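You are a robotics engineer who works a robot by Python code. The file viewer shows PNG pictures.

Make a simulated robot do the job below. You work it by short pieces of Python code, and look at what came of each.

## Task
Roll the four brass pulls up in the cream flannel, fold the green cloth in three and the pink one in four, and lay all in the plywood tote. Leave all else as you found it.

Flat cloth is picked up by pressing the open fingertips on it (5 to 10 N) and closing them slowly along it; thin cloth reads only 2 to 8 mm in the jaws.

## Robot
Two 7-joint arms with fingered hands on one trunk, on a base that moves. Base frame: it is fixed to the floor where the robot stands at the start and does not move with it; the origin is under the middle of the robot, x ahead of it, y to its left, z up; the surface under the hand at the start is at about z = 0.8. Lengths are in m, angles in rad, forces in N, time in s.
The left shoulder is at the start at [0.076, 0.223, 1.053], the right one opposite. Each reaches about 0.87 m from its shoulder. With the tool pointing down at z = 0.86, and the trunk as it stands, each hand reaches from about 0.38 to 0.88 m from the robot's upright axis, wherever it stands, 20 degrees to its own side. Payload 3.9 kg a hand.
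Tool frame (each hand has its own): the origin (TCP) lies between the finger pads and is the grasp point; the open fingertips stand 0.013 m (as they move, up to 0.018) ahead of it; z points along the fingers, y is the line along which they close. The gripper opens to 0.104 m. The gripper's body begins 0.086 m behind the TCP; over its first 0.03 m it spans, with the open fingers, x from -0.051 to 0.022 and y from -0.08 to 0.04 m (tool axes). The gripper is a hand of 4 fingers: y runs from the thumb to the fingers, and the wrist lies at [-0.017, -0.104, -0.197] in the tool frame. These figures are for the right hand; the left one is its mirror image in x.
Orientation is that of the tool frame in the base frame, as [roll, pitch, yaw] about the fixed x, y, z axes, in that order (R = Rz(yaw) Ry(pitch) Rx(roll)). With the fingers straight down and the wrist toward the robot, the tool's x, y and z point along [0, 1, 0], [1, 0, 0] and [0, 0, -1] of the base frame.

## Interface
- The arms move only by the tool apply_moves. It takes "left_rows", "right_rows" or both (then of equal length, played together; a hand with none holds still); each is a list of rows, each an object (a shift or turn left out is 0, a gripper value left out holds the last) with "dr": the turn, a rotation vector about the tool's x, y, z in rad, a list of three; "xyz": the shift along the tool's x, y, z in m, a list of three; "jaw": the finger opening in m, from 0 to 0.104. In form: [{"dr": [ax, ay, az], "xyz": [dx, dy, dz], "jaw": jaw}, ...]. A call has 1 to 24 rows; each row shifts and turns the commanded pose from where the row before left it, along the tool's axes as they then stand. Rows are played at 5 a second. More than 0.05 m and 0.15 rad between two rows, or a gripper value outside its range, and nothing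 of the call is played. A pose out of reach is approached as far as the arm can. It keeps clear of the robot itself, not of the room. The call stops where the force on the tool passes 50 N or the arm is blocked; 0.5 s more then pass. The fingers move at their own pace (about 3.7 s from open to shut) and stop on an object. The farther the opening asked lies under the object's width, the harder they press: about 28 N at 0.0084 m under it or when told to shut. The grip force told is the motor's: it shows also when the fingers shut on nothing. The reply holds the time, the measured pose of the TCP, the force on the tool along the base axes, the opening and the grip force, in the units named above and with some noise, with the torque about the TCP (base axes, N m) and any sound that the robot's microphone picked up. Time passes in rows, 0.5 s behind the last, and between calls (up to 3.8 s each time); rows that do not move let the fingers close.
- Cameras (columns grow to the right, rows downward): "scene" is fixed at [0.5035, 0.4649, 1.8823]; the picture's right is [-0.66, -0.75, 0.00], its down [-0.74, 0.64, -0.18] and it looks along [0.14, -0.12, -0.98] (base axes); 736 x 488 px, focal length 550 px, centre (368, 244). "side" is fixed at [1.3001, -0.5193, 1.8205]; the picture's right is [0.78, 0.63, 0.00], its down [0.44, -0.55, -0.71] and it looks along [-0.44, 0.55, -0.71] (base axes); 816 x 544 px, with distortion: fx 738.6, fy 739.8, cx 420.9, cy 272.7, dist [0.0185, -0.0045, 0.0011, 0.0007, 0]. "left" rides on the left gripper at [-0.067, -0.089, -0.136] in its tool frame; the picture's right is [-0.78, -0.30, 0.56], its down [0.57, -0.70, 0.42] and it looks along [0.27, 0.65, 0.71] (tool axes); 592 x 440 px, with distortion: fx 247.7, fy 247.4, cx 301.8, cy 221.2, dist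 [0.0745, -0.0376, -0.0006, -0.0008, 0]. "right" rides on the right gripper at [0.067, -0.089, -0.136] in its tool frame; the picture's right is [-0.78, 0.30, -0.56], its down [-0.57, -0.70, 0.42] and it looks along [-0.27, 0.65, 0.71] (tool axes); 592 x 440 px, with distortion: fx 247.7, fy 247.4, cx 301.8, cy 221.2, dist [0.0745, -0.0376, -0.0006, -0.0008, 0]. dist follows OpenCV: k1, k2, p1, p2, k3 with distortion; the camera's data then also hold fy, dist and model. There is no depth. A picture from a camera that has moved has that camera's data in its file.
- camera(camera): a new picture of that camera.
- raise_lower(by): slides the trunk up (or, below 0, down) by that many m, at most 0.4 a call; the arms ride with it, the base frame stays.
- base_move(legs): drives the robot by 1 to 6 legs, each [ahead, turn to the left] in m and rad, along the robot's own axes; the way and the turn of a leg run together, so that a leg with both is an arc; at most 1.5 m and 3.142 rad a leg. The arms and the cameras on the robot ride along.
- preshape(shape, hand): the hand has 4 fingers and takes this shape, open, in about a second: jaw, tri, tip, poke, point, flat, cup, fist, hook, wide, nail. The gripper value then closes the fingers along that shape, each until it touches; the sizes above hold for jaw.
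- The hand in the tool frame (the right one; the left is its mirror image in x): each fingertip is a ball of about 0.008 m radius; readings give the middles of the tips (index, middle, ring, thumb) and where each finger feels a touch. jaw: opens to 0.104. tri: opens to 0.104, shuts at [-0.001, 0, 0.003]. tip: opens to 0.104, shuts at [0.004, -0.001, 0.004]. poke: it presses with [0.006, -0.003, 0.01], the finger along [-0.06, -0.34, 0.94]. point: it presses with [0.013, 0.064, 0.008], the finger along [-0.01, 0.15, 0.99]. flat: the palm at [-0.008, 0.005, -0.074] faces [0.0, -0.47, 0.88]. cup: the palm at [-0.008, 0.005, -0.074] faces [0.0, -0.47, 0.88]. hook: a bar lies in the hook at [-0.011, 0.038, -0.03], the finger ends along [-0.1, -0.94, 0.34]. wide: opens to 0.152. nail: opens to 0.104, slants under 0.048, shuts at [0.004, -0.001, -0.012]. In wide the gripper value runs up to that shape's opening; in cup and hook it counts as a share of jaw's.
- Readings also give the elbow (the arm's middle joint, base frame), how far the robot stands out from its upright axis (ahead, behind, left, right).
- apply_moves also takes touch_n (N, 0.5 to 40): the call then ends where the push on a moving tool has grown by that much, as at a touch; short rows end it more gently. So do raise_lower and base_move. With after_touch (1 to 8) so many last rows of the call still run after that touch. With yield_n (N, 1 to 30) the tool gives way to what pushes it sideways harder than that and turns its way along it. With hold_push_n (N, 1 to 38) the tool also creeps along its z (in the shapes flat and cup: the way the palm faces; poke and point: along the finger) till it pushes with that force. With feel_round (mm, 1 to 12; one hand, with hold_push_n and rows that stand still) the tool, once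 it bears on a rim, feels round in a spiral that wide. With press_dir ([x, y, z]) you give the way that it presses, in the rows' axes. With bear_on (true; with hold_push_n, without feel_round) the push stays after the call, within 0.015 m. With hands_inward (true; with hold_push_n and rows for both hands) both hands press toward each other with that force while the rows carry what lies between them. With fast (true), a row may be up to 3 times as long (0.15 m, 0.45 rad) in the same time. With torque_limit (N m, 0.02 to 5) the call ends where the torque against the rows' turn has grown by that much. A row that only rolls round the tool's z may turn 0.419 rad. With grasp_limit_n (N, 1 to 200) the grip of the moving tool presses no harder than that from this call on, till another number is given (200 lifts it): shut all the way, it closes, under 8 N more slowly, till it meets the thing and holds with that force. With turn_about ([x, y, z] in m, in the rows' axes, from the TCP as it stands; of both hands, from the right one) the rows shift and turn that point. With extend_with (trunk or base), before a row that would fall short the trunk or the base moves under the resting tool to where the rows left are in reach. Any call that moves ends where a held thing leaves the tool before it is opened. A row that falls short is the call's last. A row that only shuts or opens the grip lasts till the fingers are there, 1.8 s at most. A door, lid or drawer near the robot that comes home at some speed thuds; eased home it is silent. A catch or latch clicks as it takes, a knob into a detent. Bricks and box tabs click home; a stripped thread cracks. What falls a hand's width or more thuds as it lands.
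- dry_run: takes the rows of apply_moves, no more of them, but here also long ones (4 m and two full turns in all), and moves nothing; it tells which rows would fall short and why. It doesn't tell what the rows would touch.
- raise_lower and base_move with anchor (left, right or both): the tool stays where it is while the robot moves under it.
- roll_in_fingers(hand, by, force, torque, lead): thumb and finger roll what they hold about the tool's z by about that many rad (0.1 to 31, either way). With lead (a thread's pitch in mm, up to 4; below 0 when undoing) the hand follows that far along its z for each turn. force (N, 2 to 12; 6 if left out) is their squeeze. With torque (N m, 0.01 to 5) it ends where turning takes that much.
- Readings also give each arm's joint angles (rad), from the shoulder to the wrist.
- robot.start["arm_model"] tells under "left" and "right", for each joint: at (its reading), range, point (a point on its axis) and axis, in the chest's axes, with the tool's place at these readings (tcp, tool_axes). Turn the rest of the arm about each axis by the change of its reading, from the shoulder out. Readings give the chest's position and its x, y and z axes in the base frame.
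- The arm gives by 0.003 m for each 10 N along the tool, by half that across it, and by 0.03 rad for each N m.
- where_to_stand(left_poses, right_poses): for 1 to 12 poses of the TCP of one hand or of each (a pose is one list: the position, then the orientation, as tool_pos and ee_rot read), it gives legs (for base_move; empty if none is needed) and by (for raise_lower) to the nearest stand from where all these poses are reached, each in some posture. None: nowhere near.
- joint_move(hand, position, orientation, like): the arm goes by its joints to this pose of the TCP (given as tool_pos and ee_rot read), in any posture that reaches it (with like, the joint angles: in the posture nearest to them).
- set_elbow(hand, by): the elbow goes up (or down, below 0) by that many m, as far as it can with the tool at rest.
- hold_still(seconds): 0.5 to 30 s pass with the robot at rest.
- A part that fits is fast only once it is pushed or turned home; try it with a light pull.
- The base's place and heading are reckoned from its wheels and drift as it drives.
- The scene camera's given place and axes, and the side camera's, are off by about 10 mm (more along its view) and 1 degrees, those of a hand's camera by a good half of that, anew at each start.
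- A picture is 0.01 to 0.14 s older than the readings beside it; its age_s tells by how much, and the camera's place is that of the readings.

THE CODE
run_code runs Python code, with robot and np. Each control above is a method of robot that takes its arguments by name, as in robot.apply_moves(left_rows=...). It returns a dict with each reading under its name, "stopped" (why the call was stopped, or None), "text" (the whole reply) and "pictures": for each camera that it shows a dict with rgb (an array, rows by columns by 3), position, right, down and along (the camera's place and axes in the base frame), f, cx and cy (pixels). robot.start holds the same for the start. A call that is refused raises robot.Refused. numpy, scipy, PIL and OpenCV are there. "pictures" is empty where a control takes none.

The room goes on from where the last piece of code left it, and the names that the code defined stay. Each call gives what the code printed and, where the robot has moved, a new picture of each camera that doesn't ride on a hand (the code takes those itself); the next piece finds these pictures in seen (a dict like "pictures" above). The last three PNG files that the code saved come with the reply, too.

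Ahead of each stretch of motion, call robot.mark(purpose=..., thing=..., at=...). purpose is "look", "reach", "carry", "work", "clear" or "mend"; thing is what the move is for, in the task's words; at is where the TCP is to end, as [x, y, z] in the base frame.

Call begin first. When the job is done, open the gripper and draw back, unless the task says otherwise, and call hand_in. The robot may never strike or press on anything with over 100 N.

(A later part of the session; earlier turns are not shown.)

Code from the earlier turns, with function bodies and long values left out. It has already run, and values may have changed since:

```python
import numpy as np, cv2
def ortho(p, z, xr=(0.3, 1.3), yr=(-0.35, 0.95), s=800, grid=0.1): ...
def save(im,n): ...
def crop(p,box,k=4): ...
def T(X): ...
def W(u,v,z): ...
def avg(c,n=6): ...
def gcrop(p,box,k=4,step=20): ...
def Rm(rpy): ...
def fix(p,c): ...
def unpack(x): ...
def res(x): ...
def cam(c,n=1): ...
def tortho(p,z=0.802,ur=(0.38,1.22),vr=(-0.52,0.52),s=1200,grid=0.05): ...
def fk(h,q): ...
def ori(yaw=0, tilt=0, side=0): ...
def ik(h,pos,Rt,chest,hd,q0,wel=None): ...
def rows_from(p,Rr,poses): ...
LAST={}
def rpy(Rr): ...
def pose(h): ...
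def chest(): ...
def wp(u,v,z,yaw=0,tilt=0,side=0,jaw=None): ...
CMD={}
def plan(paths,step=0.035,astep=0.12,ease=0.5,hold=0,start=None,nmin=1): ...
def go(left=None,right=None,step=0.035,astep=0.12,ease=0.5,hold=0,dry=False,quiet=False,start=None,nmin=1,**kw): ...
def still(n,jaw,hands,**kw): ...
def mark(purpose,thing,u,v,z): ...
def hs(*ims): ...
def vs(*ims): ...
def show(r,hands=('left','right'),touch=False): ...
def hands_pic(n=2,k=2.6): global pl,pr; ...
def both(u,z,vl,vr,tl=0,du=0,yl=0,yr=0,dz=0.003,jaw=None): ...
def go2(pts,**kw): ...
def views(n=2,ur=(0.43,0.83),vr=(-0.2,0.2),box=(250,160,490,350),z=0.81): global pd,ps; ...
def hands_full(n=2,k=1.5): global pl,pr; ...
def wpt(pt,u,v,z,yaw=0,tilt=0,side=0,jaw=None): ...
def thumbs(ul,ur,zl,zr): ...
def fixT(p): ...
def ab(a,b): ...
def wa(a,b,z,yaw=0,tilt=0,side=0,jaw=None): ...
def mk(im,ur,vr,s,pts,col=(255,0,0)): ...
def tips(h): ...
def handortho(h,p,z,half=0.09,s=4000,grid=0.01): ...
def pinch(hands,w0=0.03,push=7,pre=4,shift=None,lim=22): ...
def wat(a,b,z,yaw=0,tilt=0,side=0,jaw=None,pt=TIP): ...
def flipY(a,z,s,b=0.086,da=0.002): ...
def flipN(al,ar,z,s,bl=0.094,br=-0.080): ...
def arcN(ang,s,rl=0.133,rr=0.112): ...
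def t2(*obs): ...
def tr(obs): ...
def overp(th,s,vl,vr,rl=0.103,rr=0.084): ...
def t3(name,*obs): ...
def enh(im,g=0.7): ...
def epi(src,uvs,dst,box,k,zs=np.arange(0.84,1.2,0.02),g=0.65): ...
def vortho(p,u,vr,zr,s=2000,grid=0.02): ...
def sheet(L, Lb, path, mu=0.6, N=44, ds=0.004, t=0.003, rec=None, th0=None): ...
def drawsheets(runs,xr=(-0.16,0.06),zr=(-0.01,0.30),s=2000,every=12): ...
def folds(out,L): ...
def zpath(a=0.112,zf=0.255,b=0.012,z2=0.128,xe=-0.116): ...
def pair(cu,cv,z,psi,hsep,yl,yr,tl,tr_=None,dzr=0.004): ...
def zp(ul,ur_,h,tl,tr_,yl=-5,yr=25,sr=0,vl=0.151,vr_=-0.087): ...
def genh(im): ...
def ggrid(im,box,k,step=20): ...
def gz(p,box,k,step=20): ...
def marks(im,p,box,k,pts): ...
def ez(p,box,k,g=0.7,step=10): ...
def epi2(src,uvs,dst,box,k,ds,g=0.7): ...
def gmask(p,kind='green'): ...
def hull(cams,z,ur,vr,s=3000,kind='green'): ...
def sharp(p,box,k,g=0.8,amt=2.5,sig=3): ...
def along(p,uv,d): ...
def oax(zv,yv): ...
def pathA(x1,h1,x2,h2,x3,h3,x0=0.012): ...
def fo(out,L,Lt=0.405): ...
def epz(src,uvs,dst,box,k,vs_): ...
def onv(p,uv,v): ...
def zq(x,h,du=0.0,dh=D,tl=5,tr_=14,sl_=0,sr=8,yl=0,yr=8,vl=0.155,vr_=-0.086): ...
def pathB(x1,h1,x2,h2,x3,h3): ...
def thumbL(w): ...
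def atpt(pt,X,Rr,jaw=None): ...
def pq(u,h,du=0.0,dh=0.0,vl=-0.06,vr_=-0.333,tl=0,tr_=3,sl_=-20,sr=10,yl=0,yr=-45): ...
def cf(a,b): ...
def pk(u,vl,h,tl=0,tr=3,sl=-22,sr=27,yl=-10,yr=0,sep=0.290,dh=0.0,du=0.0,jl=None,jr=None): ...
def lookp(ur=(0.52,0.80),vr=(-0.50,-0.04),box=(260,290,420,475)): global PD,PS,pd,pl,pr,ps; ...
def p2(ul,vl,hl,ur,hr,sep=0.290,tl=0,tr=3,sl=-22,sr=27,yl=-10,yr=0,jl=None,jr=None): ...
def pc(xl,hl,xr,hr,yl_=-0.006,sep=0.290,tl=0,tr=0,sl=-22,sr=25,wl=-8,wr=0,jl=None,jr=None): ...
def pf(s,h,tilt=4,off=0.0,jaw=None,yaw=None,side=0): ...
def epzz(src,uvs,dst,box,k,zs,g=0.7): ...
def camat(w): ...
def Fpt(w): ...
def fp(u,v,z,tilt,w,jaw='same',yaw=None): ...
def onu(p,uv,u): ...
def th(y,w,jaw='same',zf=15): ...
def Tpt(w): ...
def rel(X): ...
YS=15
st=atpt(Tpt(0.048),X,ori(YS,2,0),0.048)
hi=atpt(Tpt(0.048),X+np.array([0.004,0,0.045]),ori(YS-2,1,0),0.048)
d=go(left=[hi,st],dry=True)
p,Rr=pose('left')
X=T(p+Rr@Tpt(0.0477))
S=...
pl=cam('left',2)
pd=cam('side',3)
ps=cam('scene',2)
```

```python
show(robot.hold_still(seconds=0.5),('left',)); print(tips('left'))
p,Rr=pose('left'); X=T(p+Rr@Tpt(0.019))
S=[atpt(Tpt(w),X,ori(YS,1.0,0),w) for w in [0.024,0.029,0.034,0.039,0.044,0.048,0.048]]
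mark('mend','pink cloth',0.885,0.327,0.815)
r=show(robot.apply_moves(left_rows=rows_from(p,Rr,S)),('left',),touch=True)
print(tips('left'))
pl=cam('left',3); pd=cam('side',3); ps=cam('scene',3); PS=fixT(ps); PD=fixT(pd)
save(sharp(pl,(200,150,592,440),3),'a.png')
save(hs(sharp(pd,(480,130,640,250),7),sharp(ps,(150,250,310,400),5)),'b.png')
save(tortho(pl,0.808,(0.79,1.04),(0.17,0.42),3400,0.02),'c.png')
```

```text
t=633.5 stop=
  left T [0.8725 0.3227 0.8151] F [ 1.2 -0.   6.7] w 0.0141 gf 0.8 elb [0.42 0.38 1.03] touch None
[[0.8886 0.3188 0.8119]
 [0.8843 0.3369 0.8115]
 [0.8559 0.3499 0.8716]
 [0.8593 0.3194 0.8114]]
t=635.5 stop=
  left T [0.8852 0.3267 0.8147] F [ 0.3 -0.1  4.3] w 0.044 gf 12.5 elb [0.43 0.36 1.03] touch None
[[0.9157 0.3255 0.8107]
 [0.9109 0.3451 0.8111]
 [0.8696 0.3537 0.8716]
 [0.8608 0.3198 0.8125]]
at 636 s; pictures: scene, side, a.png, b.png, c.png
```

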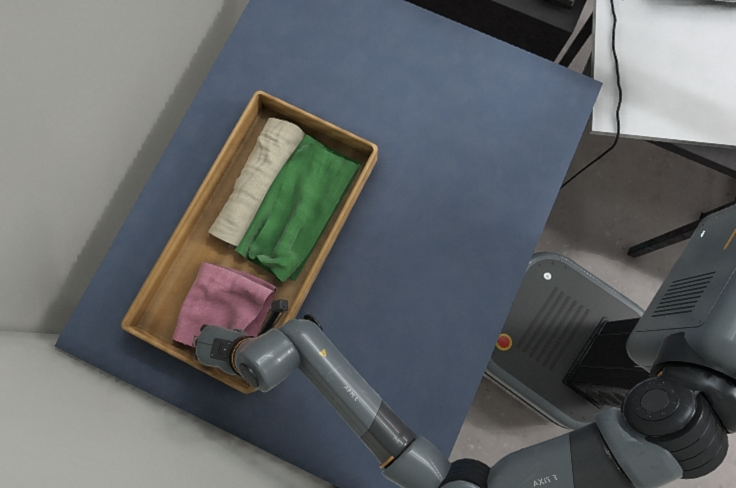

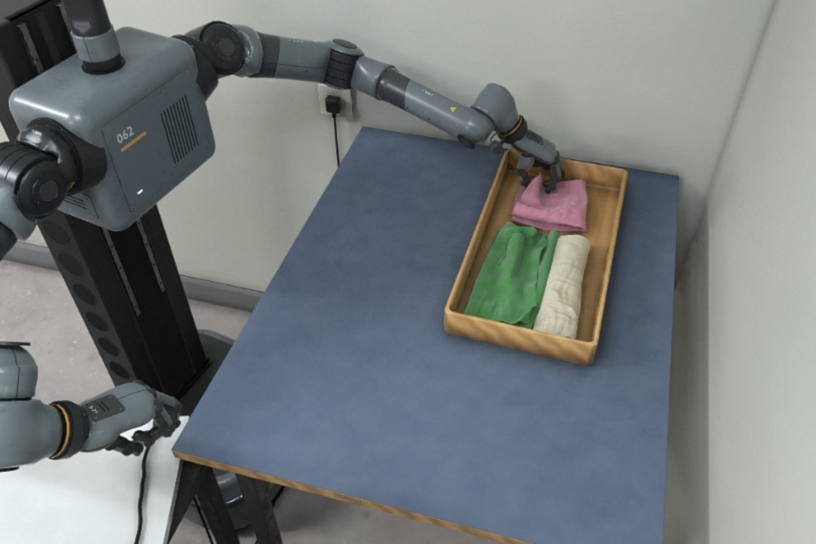

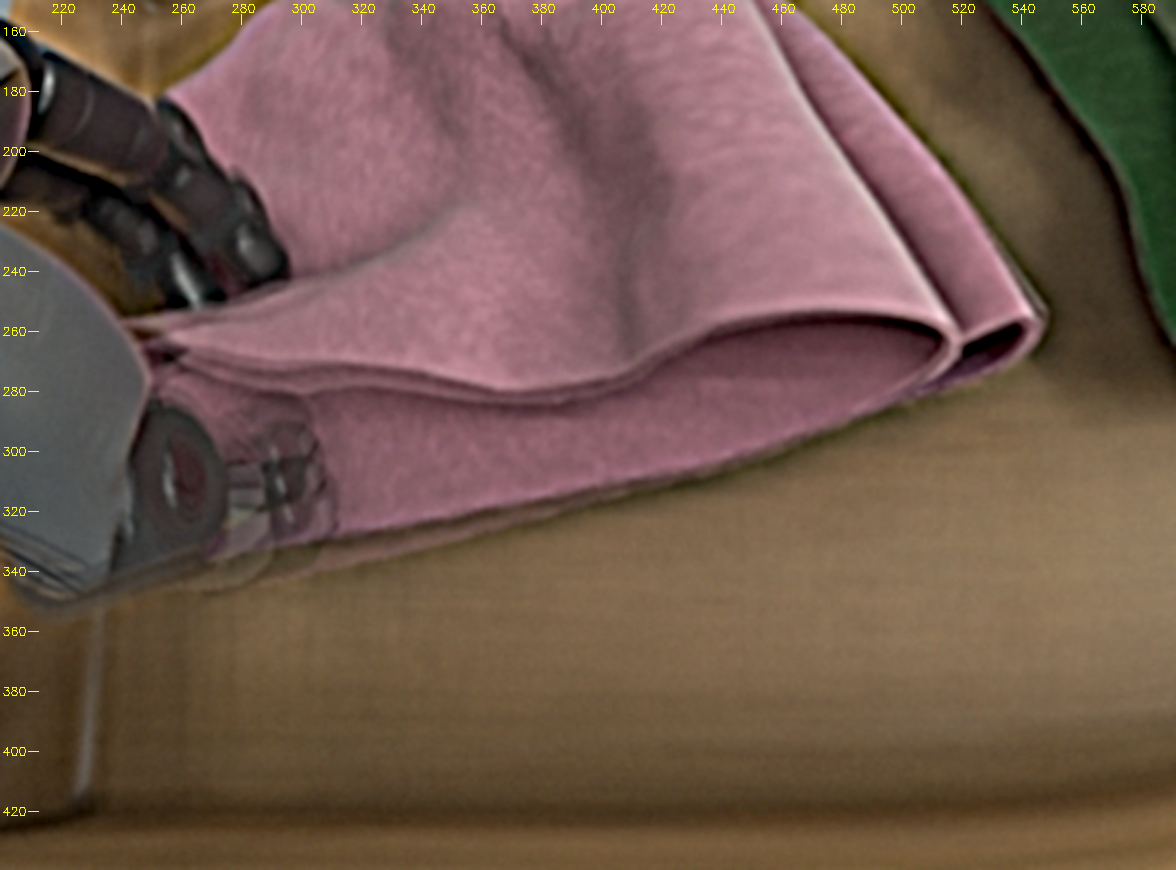

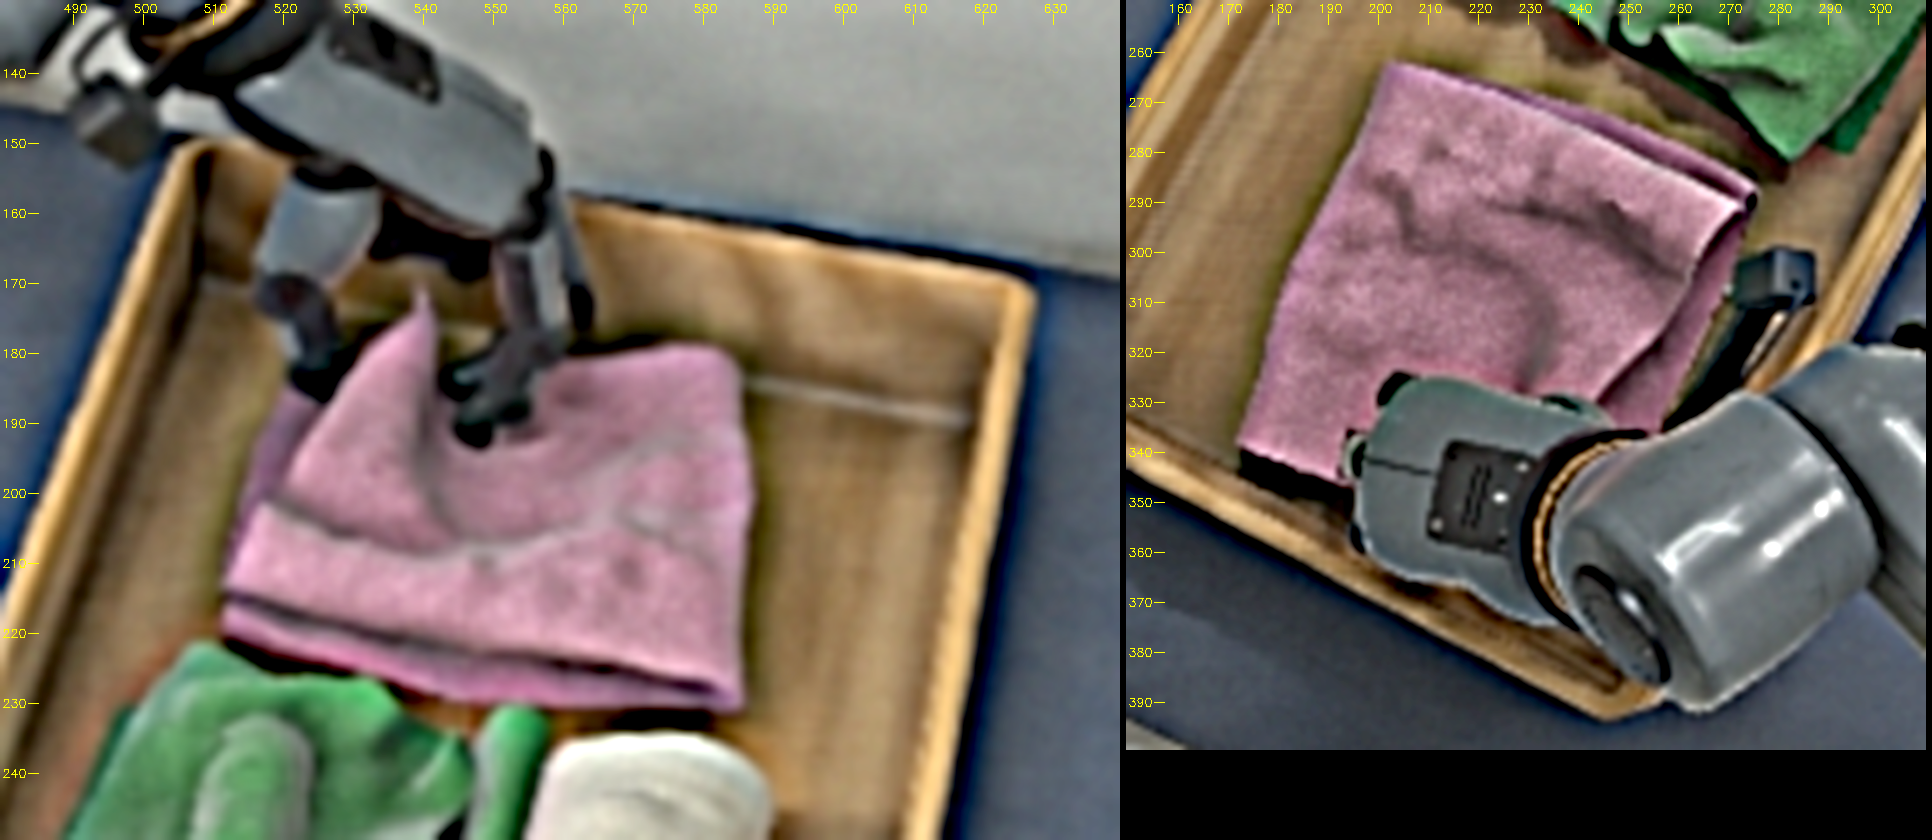

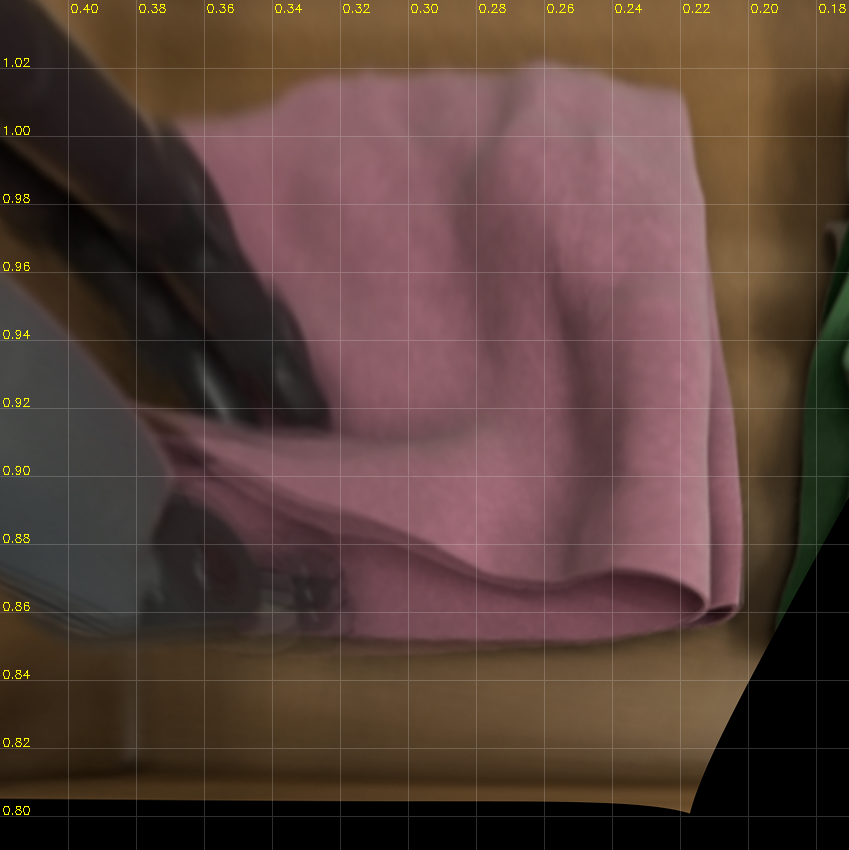

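```python
show(robot.hold_still(seconds=0.6),('left',)); print(tips('left'))
pl=cam('left',3); pd=cam('side',3); ps=cam('scene',3); PS=fixT(ps); PD=fixT(pd)
save(sharp(pl,(200,150,592,440),3),'a.png')
save(hs(sharp(pd,(480,130,640,250),7),sharp(ps,(150,250,310,400),5)),'b.png')
save(tortho(pl,0.808,(0.79,1.04),(0.17,0.42),3400,0.02),'c.png')
```

```text
t=636.6 stop=
  left T [0.8862 0.3266 0.8148] F [1.5 0.6 6. ] w 0.0281 gf 0.4 elb [0.43 0.36 1.03] touch None
[[0.9094 0.3233 0.8111]
 [0.9048 0.3434 0.8123]
 [0.8707 0.3538 0.872 ]
 [0.8677 0.3208 0.8123]]
at 637 s; pictures: scene, side, a.png, b.png, c.png
```

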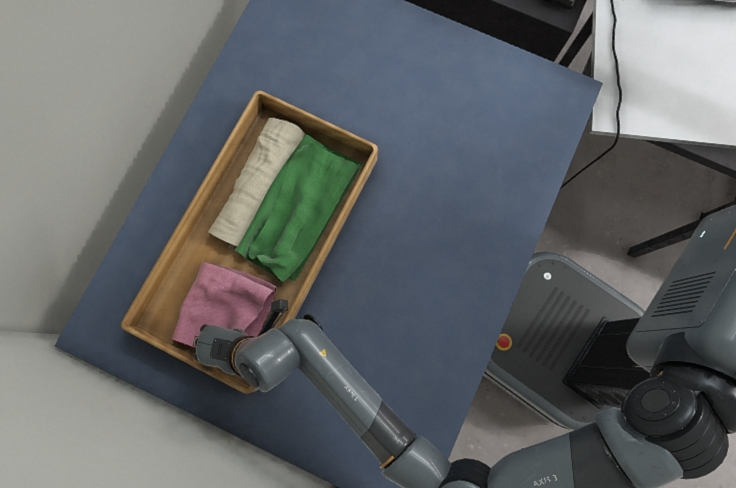

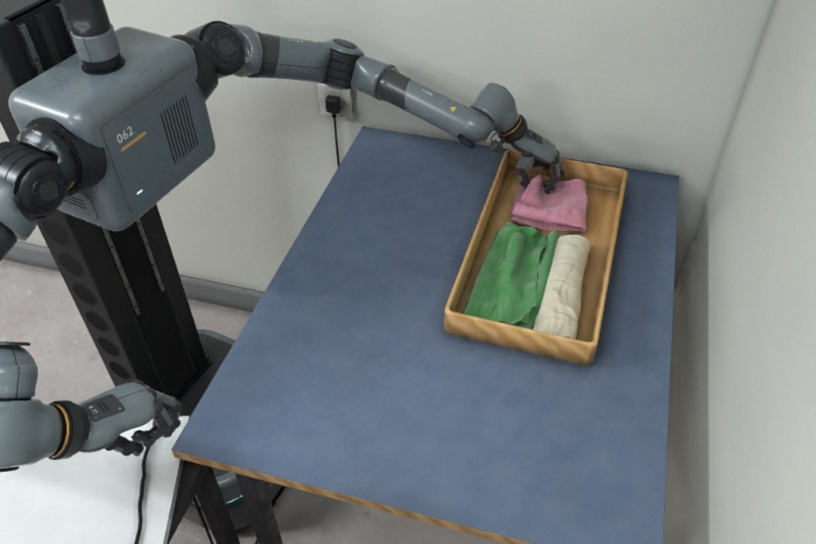

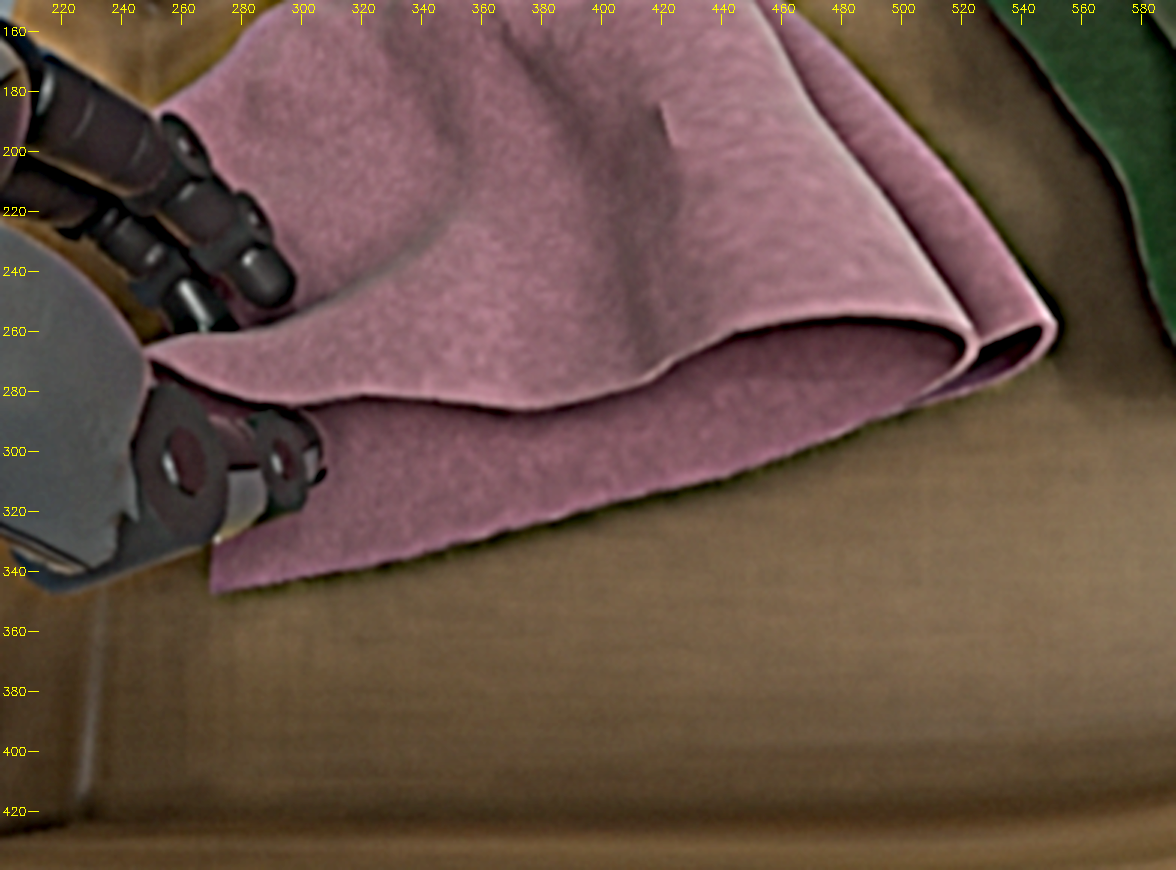

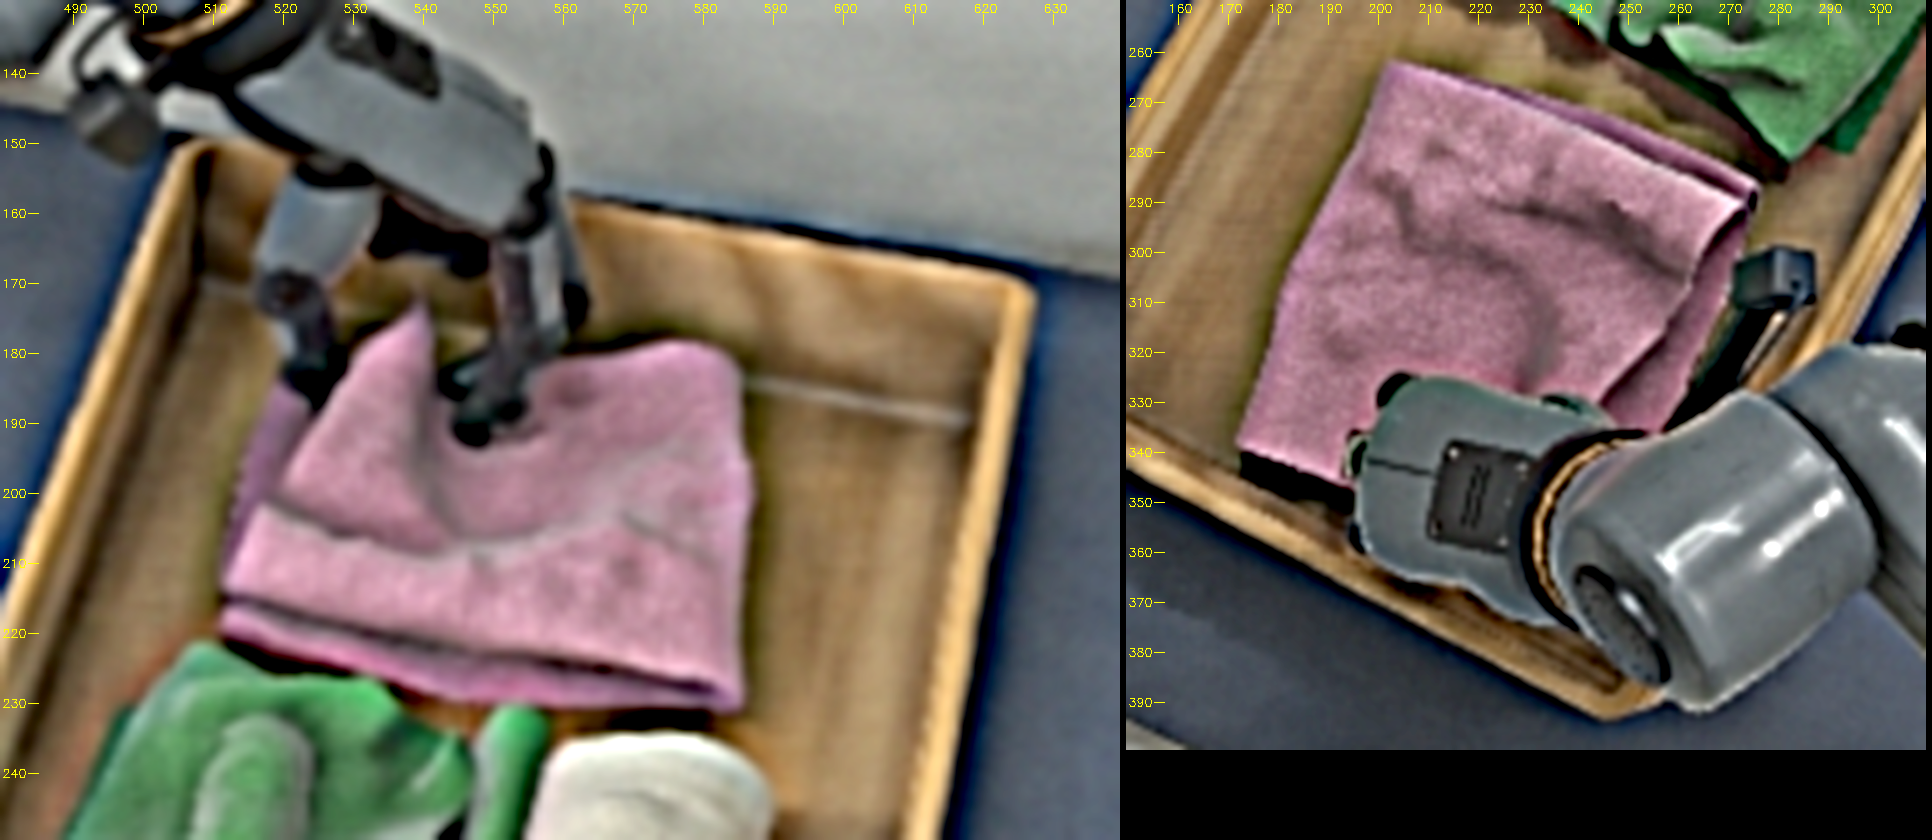

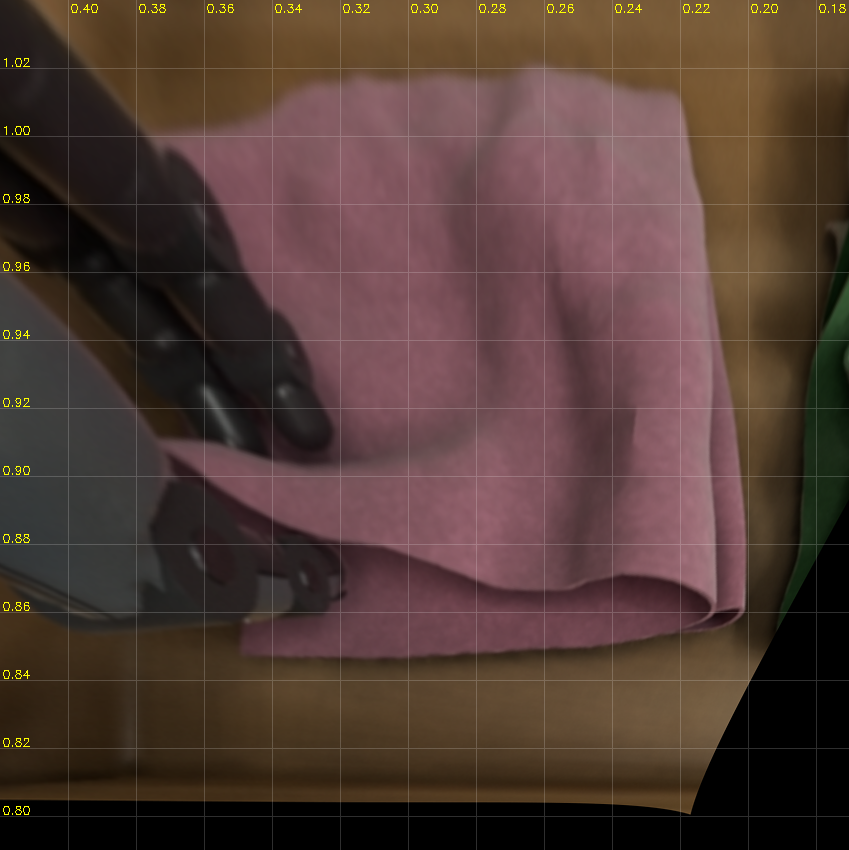

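```python
mark('mend','pink cloth',0.886,0.327,0.829)
go(left=[wp(0.886,0.3267,0.829,YS,1,0,0.030)],step=0.007)
show(robot.hold_still(seconds=0.5),('left',)); print(tips('left'))
pl=cam('left',3); pd=cam('side',3); ps=cam('scene',3); PS=fixT(ps); PD=fixT(pd)
save(sharp(pl,(200,150,592,440),3),'a.png')
save(hs(sharp(pd,(480,130,640,250),7),sharp(ps,(150,250,310,400),5)),'b.png')
save(tortho(pl,0.808,(0.79,1.04),(0.17,0.42),3400,0.02),'c.png')
```

```text
t=637.7 stop=
  left T [0.8856 0.327  0.8245] F [0.1 0.1 0. ] w 0.0289 gf 0.1 elb [0.43 0.37 1.03] touch None
t=638.2 stop=
  left T [0.8855 0.327  0.8244] F [0.1 0.2 0.1] w 0.0289 gf 0.0 elb [0.43 0.37 1.03] touch None
[[0.9103 0.3239 0.8204]
 [0.9045 0.3435 0.8208]
 [0.8708 0.354  0.879 ]
 [0.862  0.321  0.8207]]
at 638 s; pictures: scene, side, a.png, b.png, c.png
```

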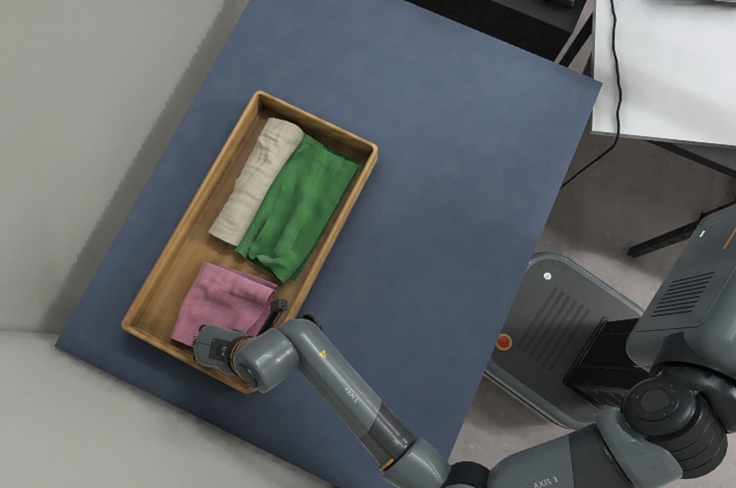

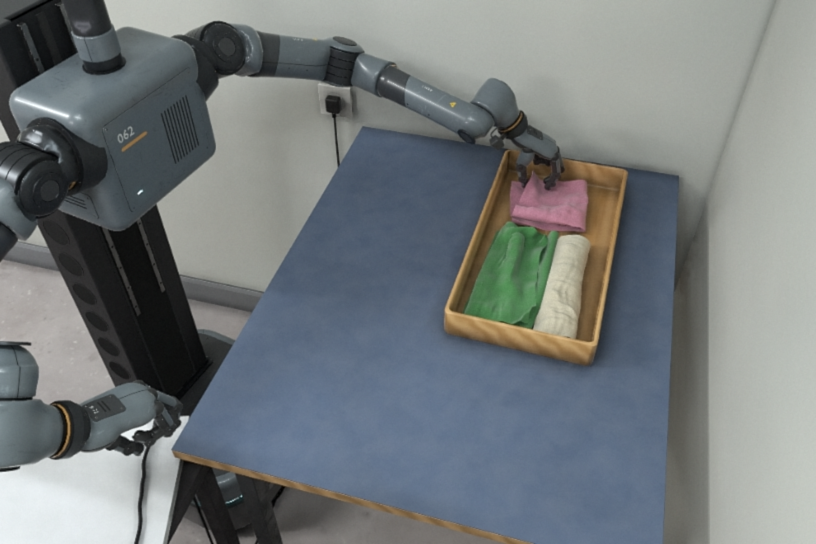

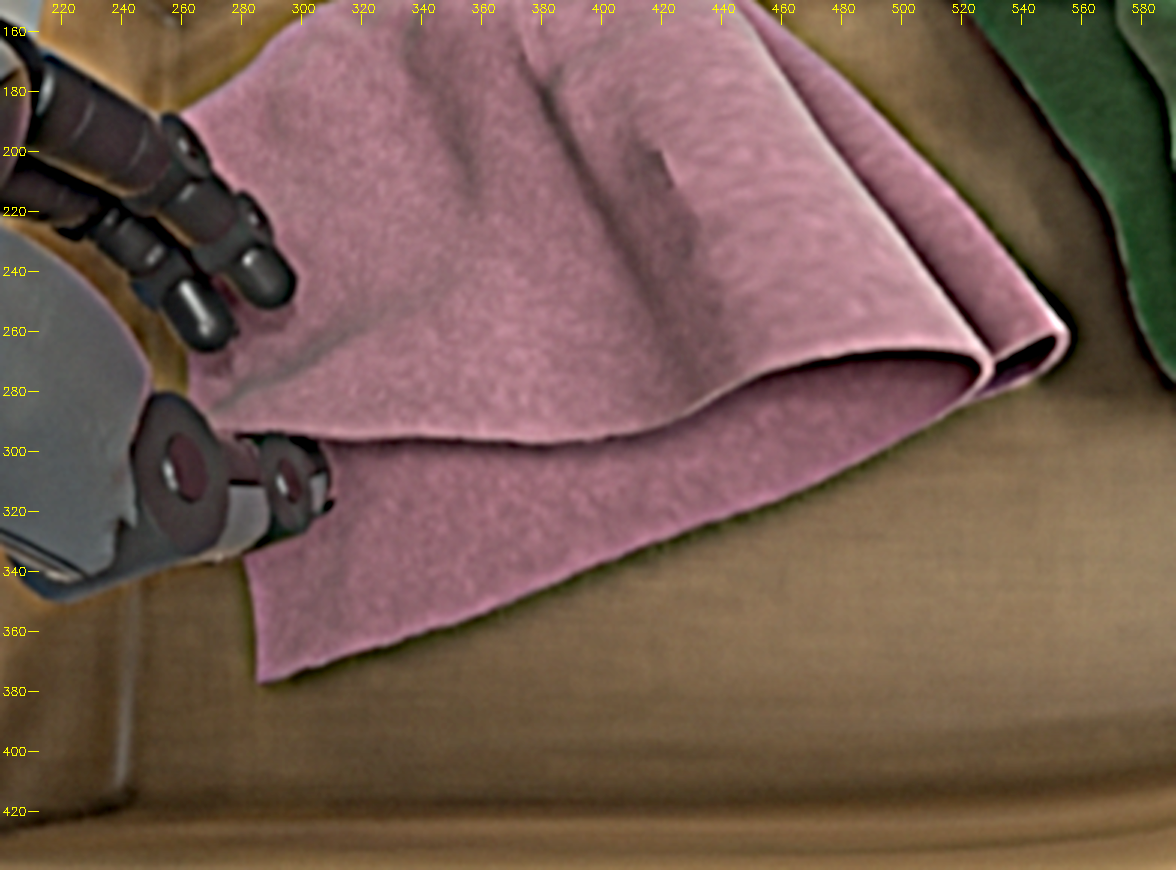

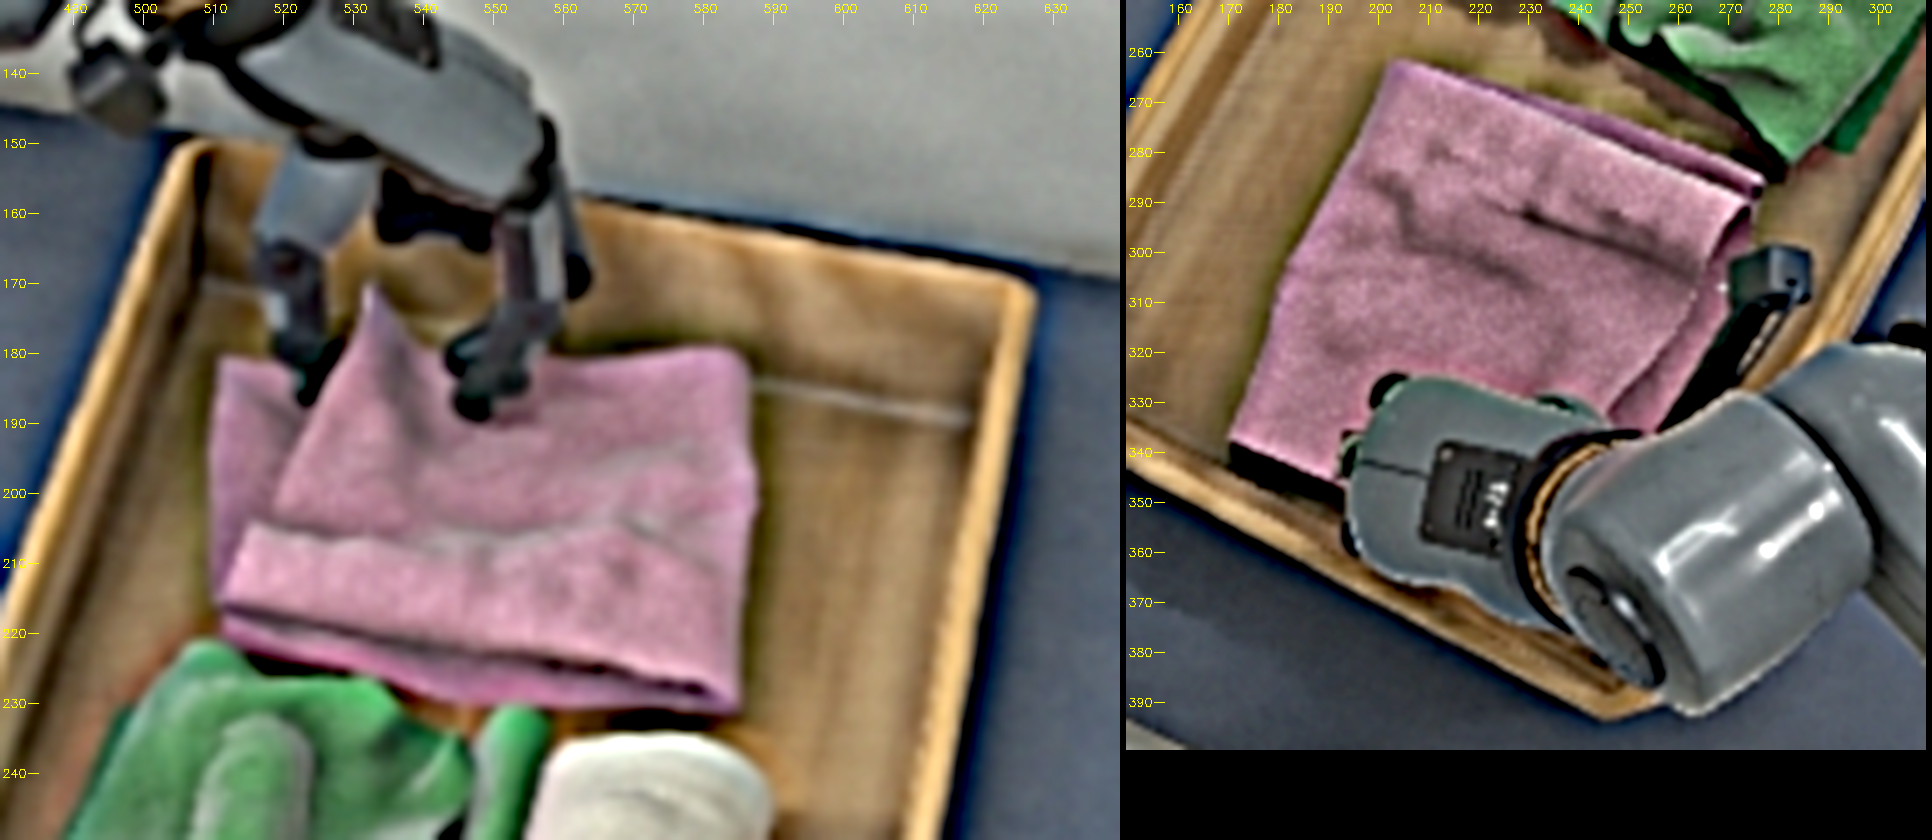

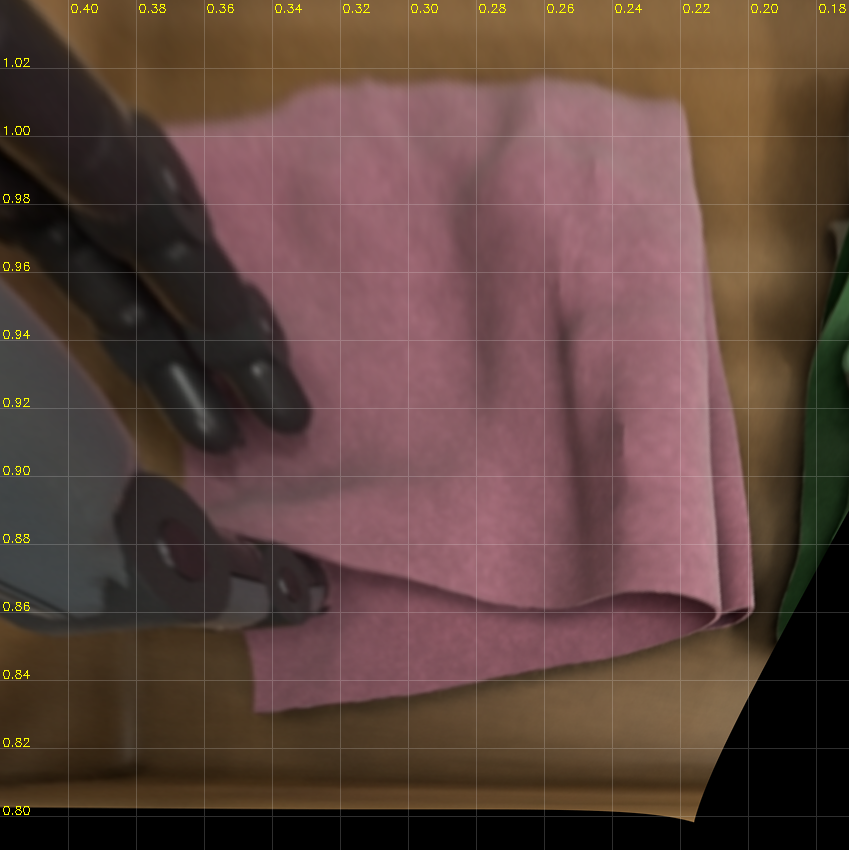

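```python
import inspect
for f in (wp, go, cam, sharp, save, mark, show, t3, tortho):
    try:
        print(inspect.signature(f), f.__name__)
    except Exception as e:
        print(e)
pl = cam('left',3); ps = cam('side',3); pc = cam('scene',3)
save(sharp(pl,(200,150,592,440),3),'a.png')
save(sharp(ps,(480,130,640,250),6),'b.png')
save(sharp(pc,(150,250,310,400),6),'c.png')
```

```text
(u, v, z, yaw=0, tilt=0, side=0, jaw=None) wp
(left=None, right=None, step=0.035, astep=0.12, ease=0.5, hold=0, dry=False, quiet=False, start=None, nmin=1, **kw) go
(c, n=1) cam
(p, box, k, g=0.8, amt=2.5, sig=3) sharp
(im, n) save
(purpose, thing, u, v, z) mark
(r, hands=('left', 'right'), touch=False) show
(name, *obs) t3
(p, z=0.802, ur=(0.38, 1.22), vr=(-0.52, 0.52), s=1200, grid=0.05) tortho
at 638 s; pictures: a.png, b.png, c.png
```

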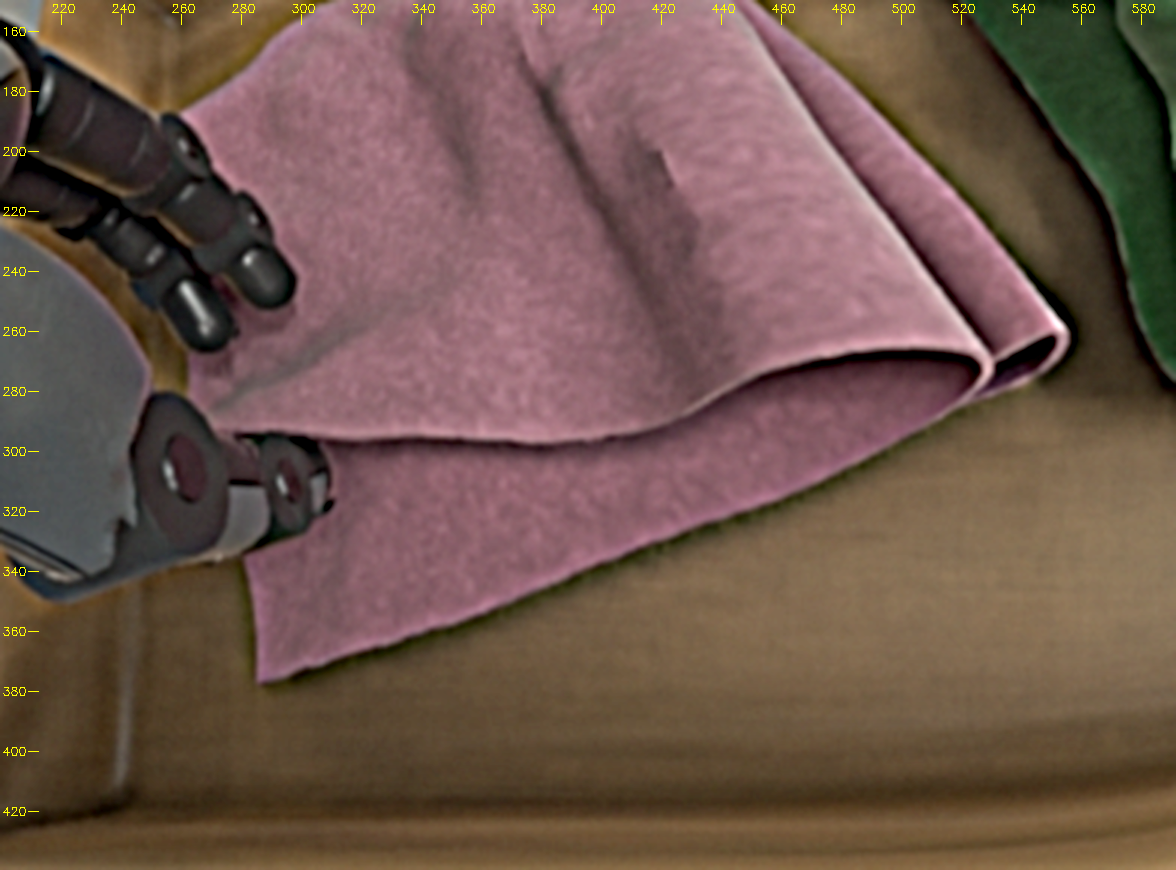

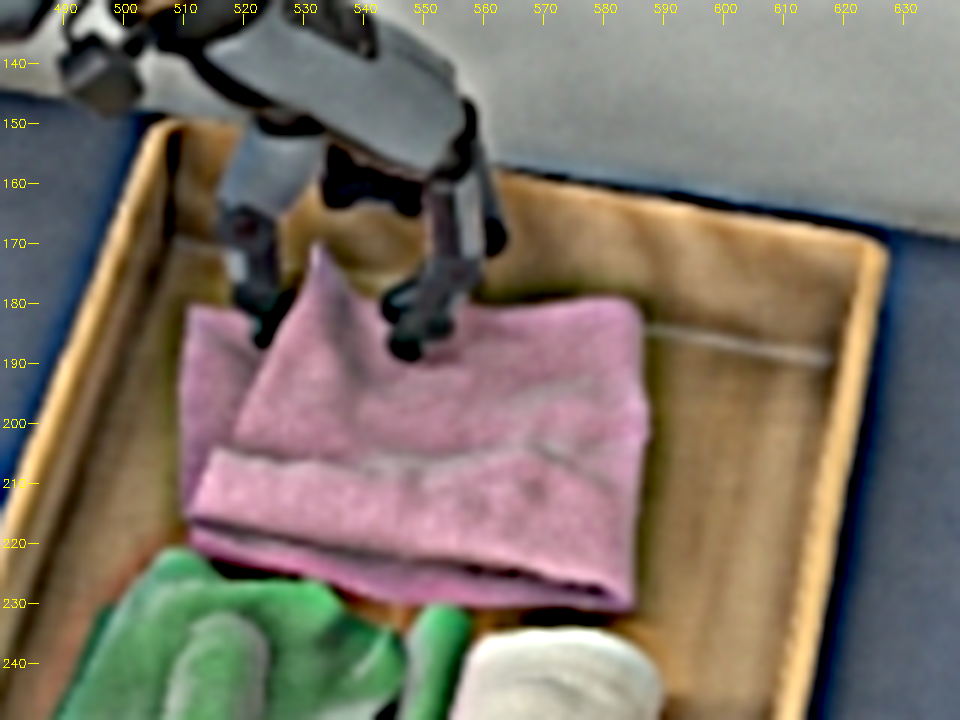

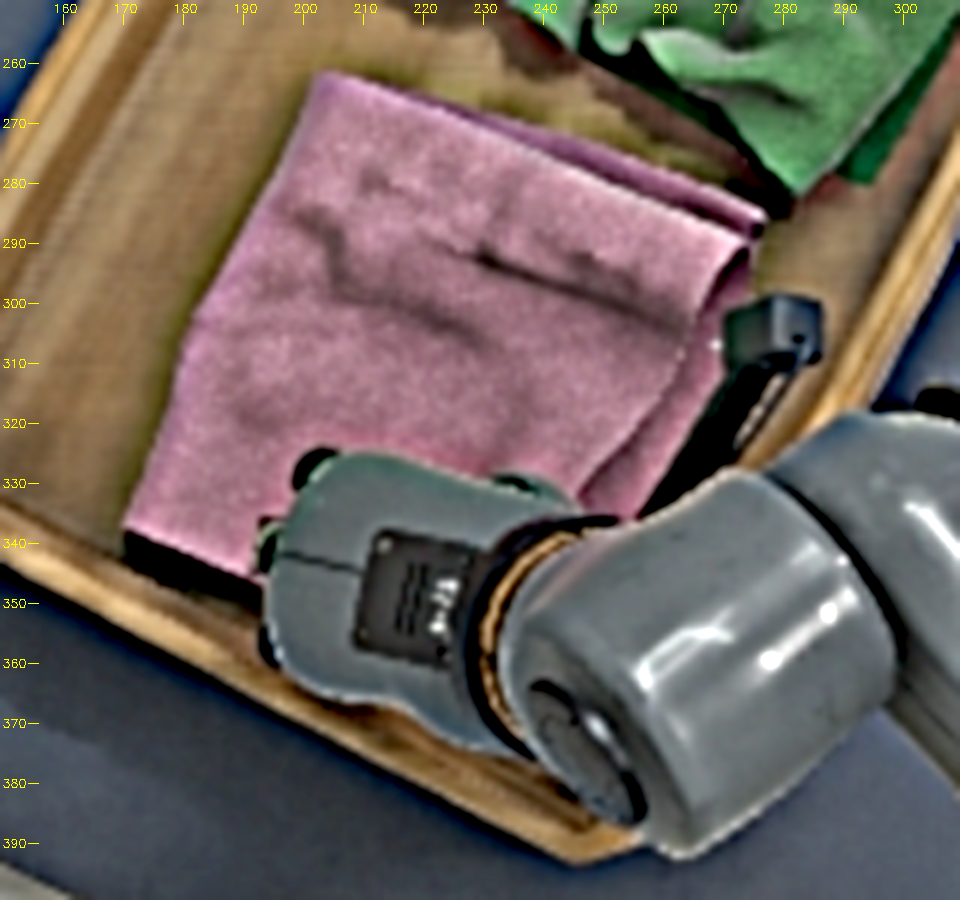

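```python
print(pose('left'))
print(tips('left'))
print(Tpt(0.029), Tpt(0.0))
print(LAST.keys() if isinstance(LAST,dict) else type(LAST))
```

```text
(array([0.6907, 0.6434, 0.8244]), array([[-0.6117,  0.7911,  0.0072],
       [ 0.7911,  0.6116,  0.0081],
       [ 0.002 ,  0.0106, -0.9999]]))
[[0.9103 0.3239 0.8204]
 [0.9045 0.3435 0.8208]
 [0.8708 0.354  0.879 ]
 [0.862  0.321  0.8207]]
[ 0.     -0.0239  0.002 ] [ 0.     -0.0094  0.002 ]
dict_keys(['stopped', 'time', 'left_tool_pos', 'left_ee_rot', 'left_wrist_force', 'left_wrist_torque', 'left_grip_width', 'left_finger_force', 'left_shape', 'left_fingertips', 'left_joint angles', 'left_elbow', 'left hand out of reach, approached as far as the arm can', 'right_tool_pos', 'right_ee_rot', 'right_wrist_force', 'right_wrist_torque', 'right_grip_width', 'right_finger_force', 'right_shape', 'right_fingertips', 'right_joint angles', 'right_elbow', 'trunk travel left (down, up)', 'robot x, y, heading', 'stands out', 'chest position', 'chest axes', "left joints allow a turn about the tool's z of", "right joints allow a turn about the tool's z of", 'stopped in row 4 (right hand)', 'left_touch', 'right_touch', 'stopped in row 4 (left hand)', 'left_mean force', 'right_mean force', 'stopped in row 3 (right hand)', 'stopped in row 5 (right hand)', 'stopped in row 7 (right hand)', 'stopped in row 8 (right hand)', 'stopped in row 5 (left hand)', 'right hand out of reach, approached as far as the arm can'])
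at 638 s; pictures: none, as the robot has not moved
```

```python
Rq=ori(15,0,0)
mark('mend','pink cloth',0.8745,0.3245,0.823)
ps_=[atpt(Tpt(w),(uu,vv,0.821),Rq,w) for w,uu,vv in ((0.021,0.863,0.3213),(0.013,0.864,0.3216),(0.0,0.8655,0.322),(0.0,0.8655,0.322))]
rows=rows_from(*pose('left'),ps_)
r=robot.apply_moves(left_rows=rows,grasp_limit_n=16)
CMD['left']=ps_[-1][:2]
show(r,('left',),True)
print(tips('left'))
pl = cam('left',3); ps = cam('side',3); pc = cam('scene',3)
save(sharp(pl,(200,150,592,440),3),'a.png')
save(sharp(ps,(480,130,640,250),6),'b.png')
save(sharp(pc,(150,250,310,400),6),'c.png')
```

```text
t=639.5 stop=
  left T [0.8748 0.3245 0.8232] F [0.4 0.1 0.1] w 0.0 gf 0.1 elb [0.42 0.37 1.03] touch None
[[0.8835 0.3189 0.8183]
 [0.8805 0.3383 0.8187]
 [0.8606 0.3518 0.8778]
 [0.8649 0.3215 0.8205]]
at 640 s; pictures: scene, side, a.png, b.png, c.png
```

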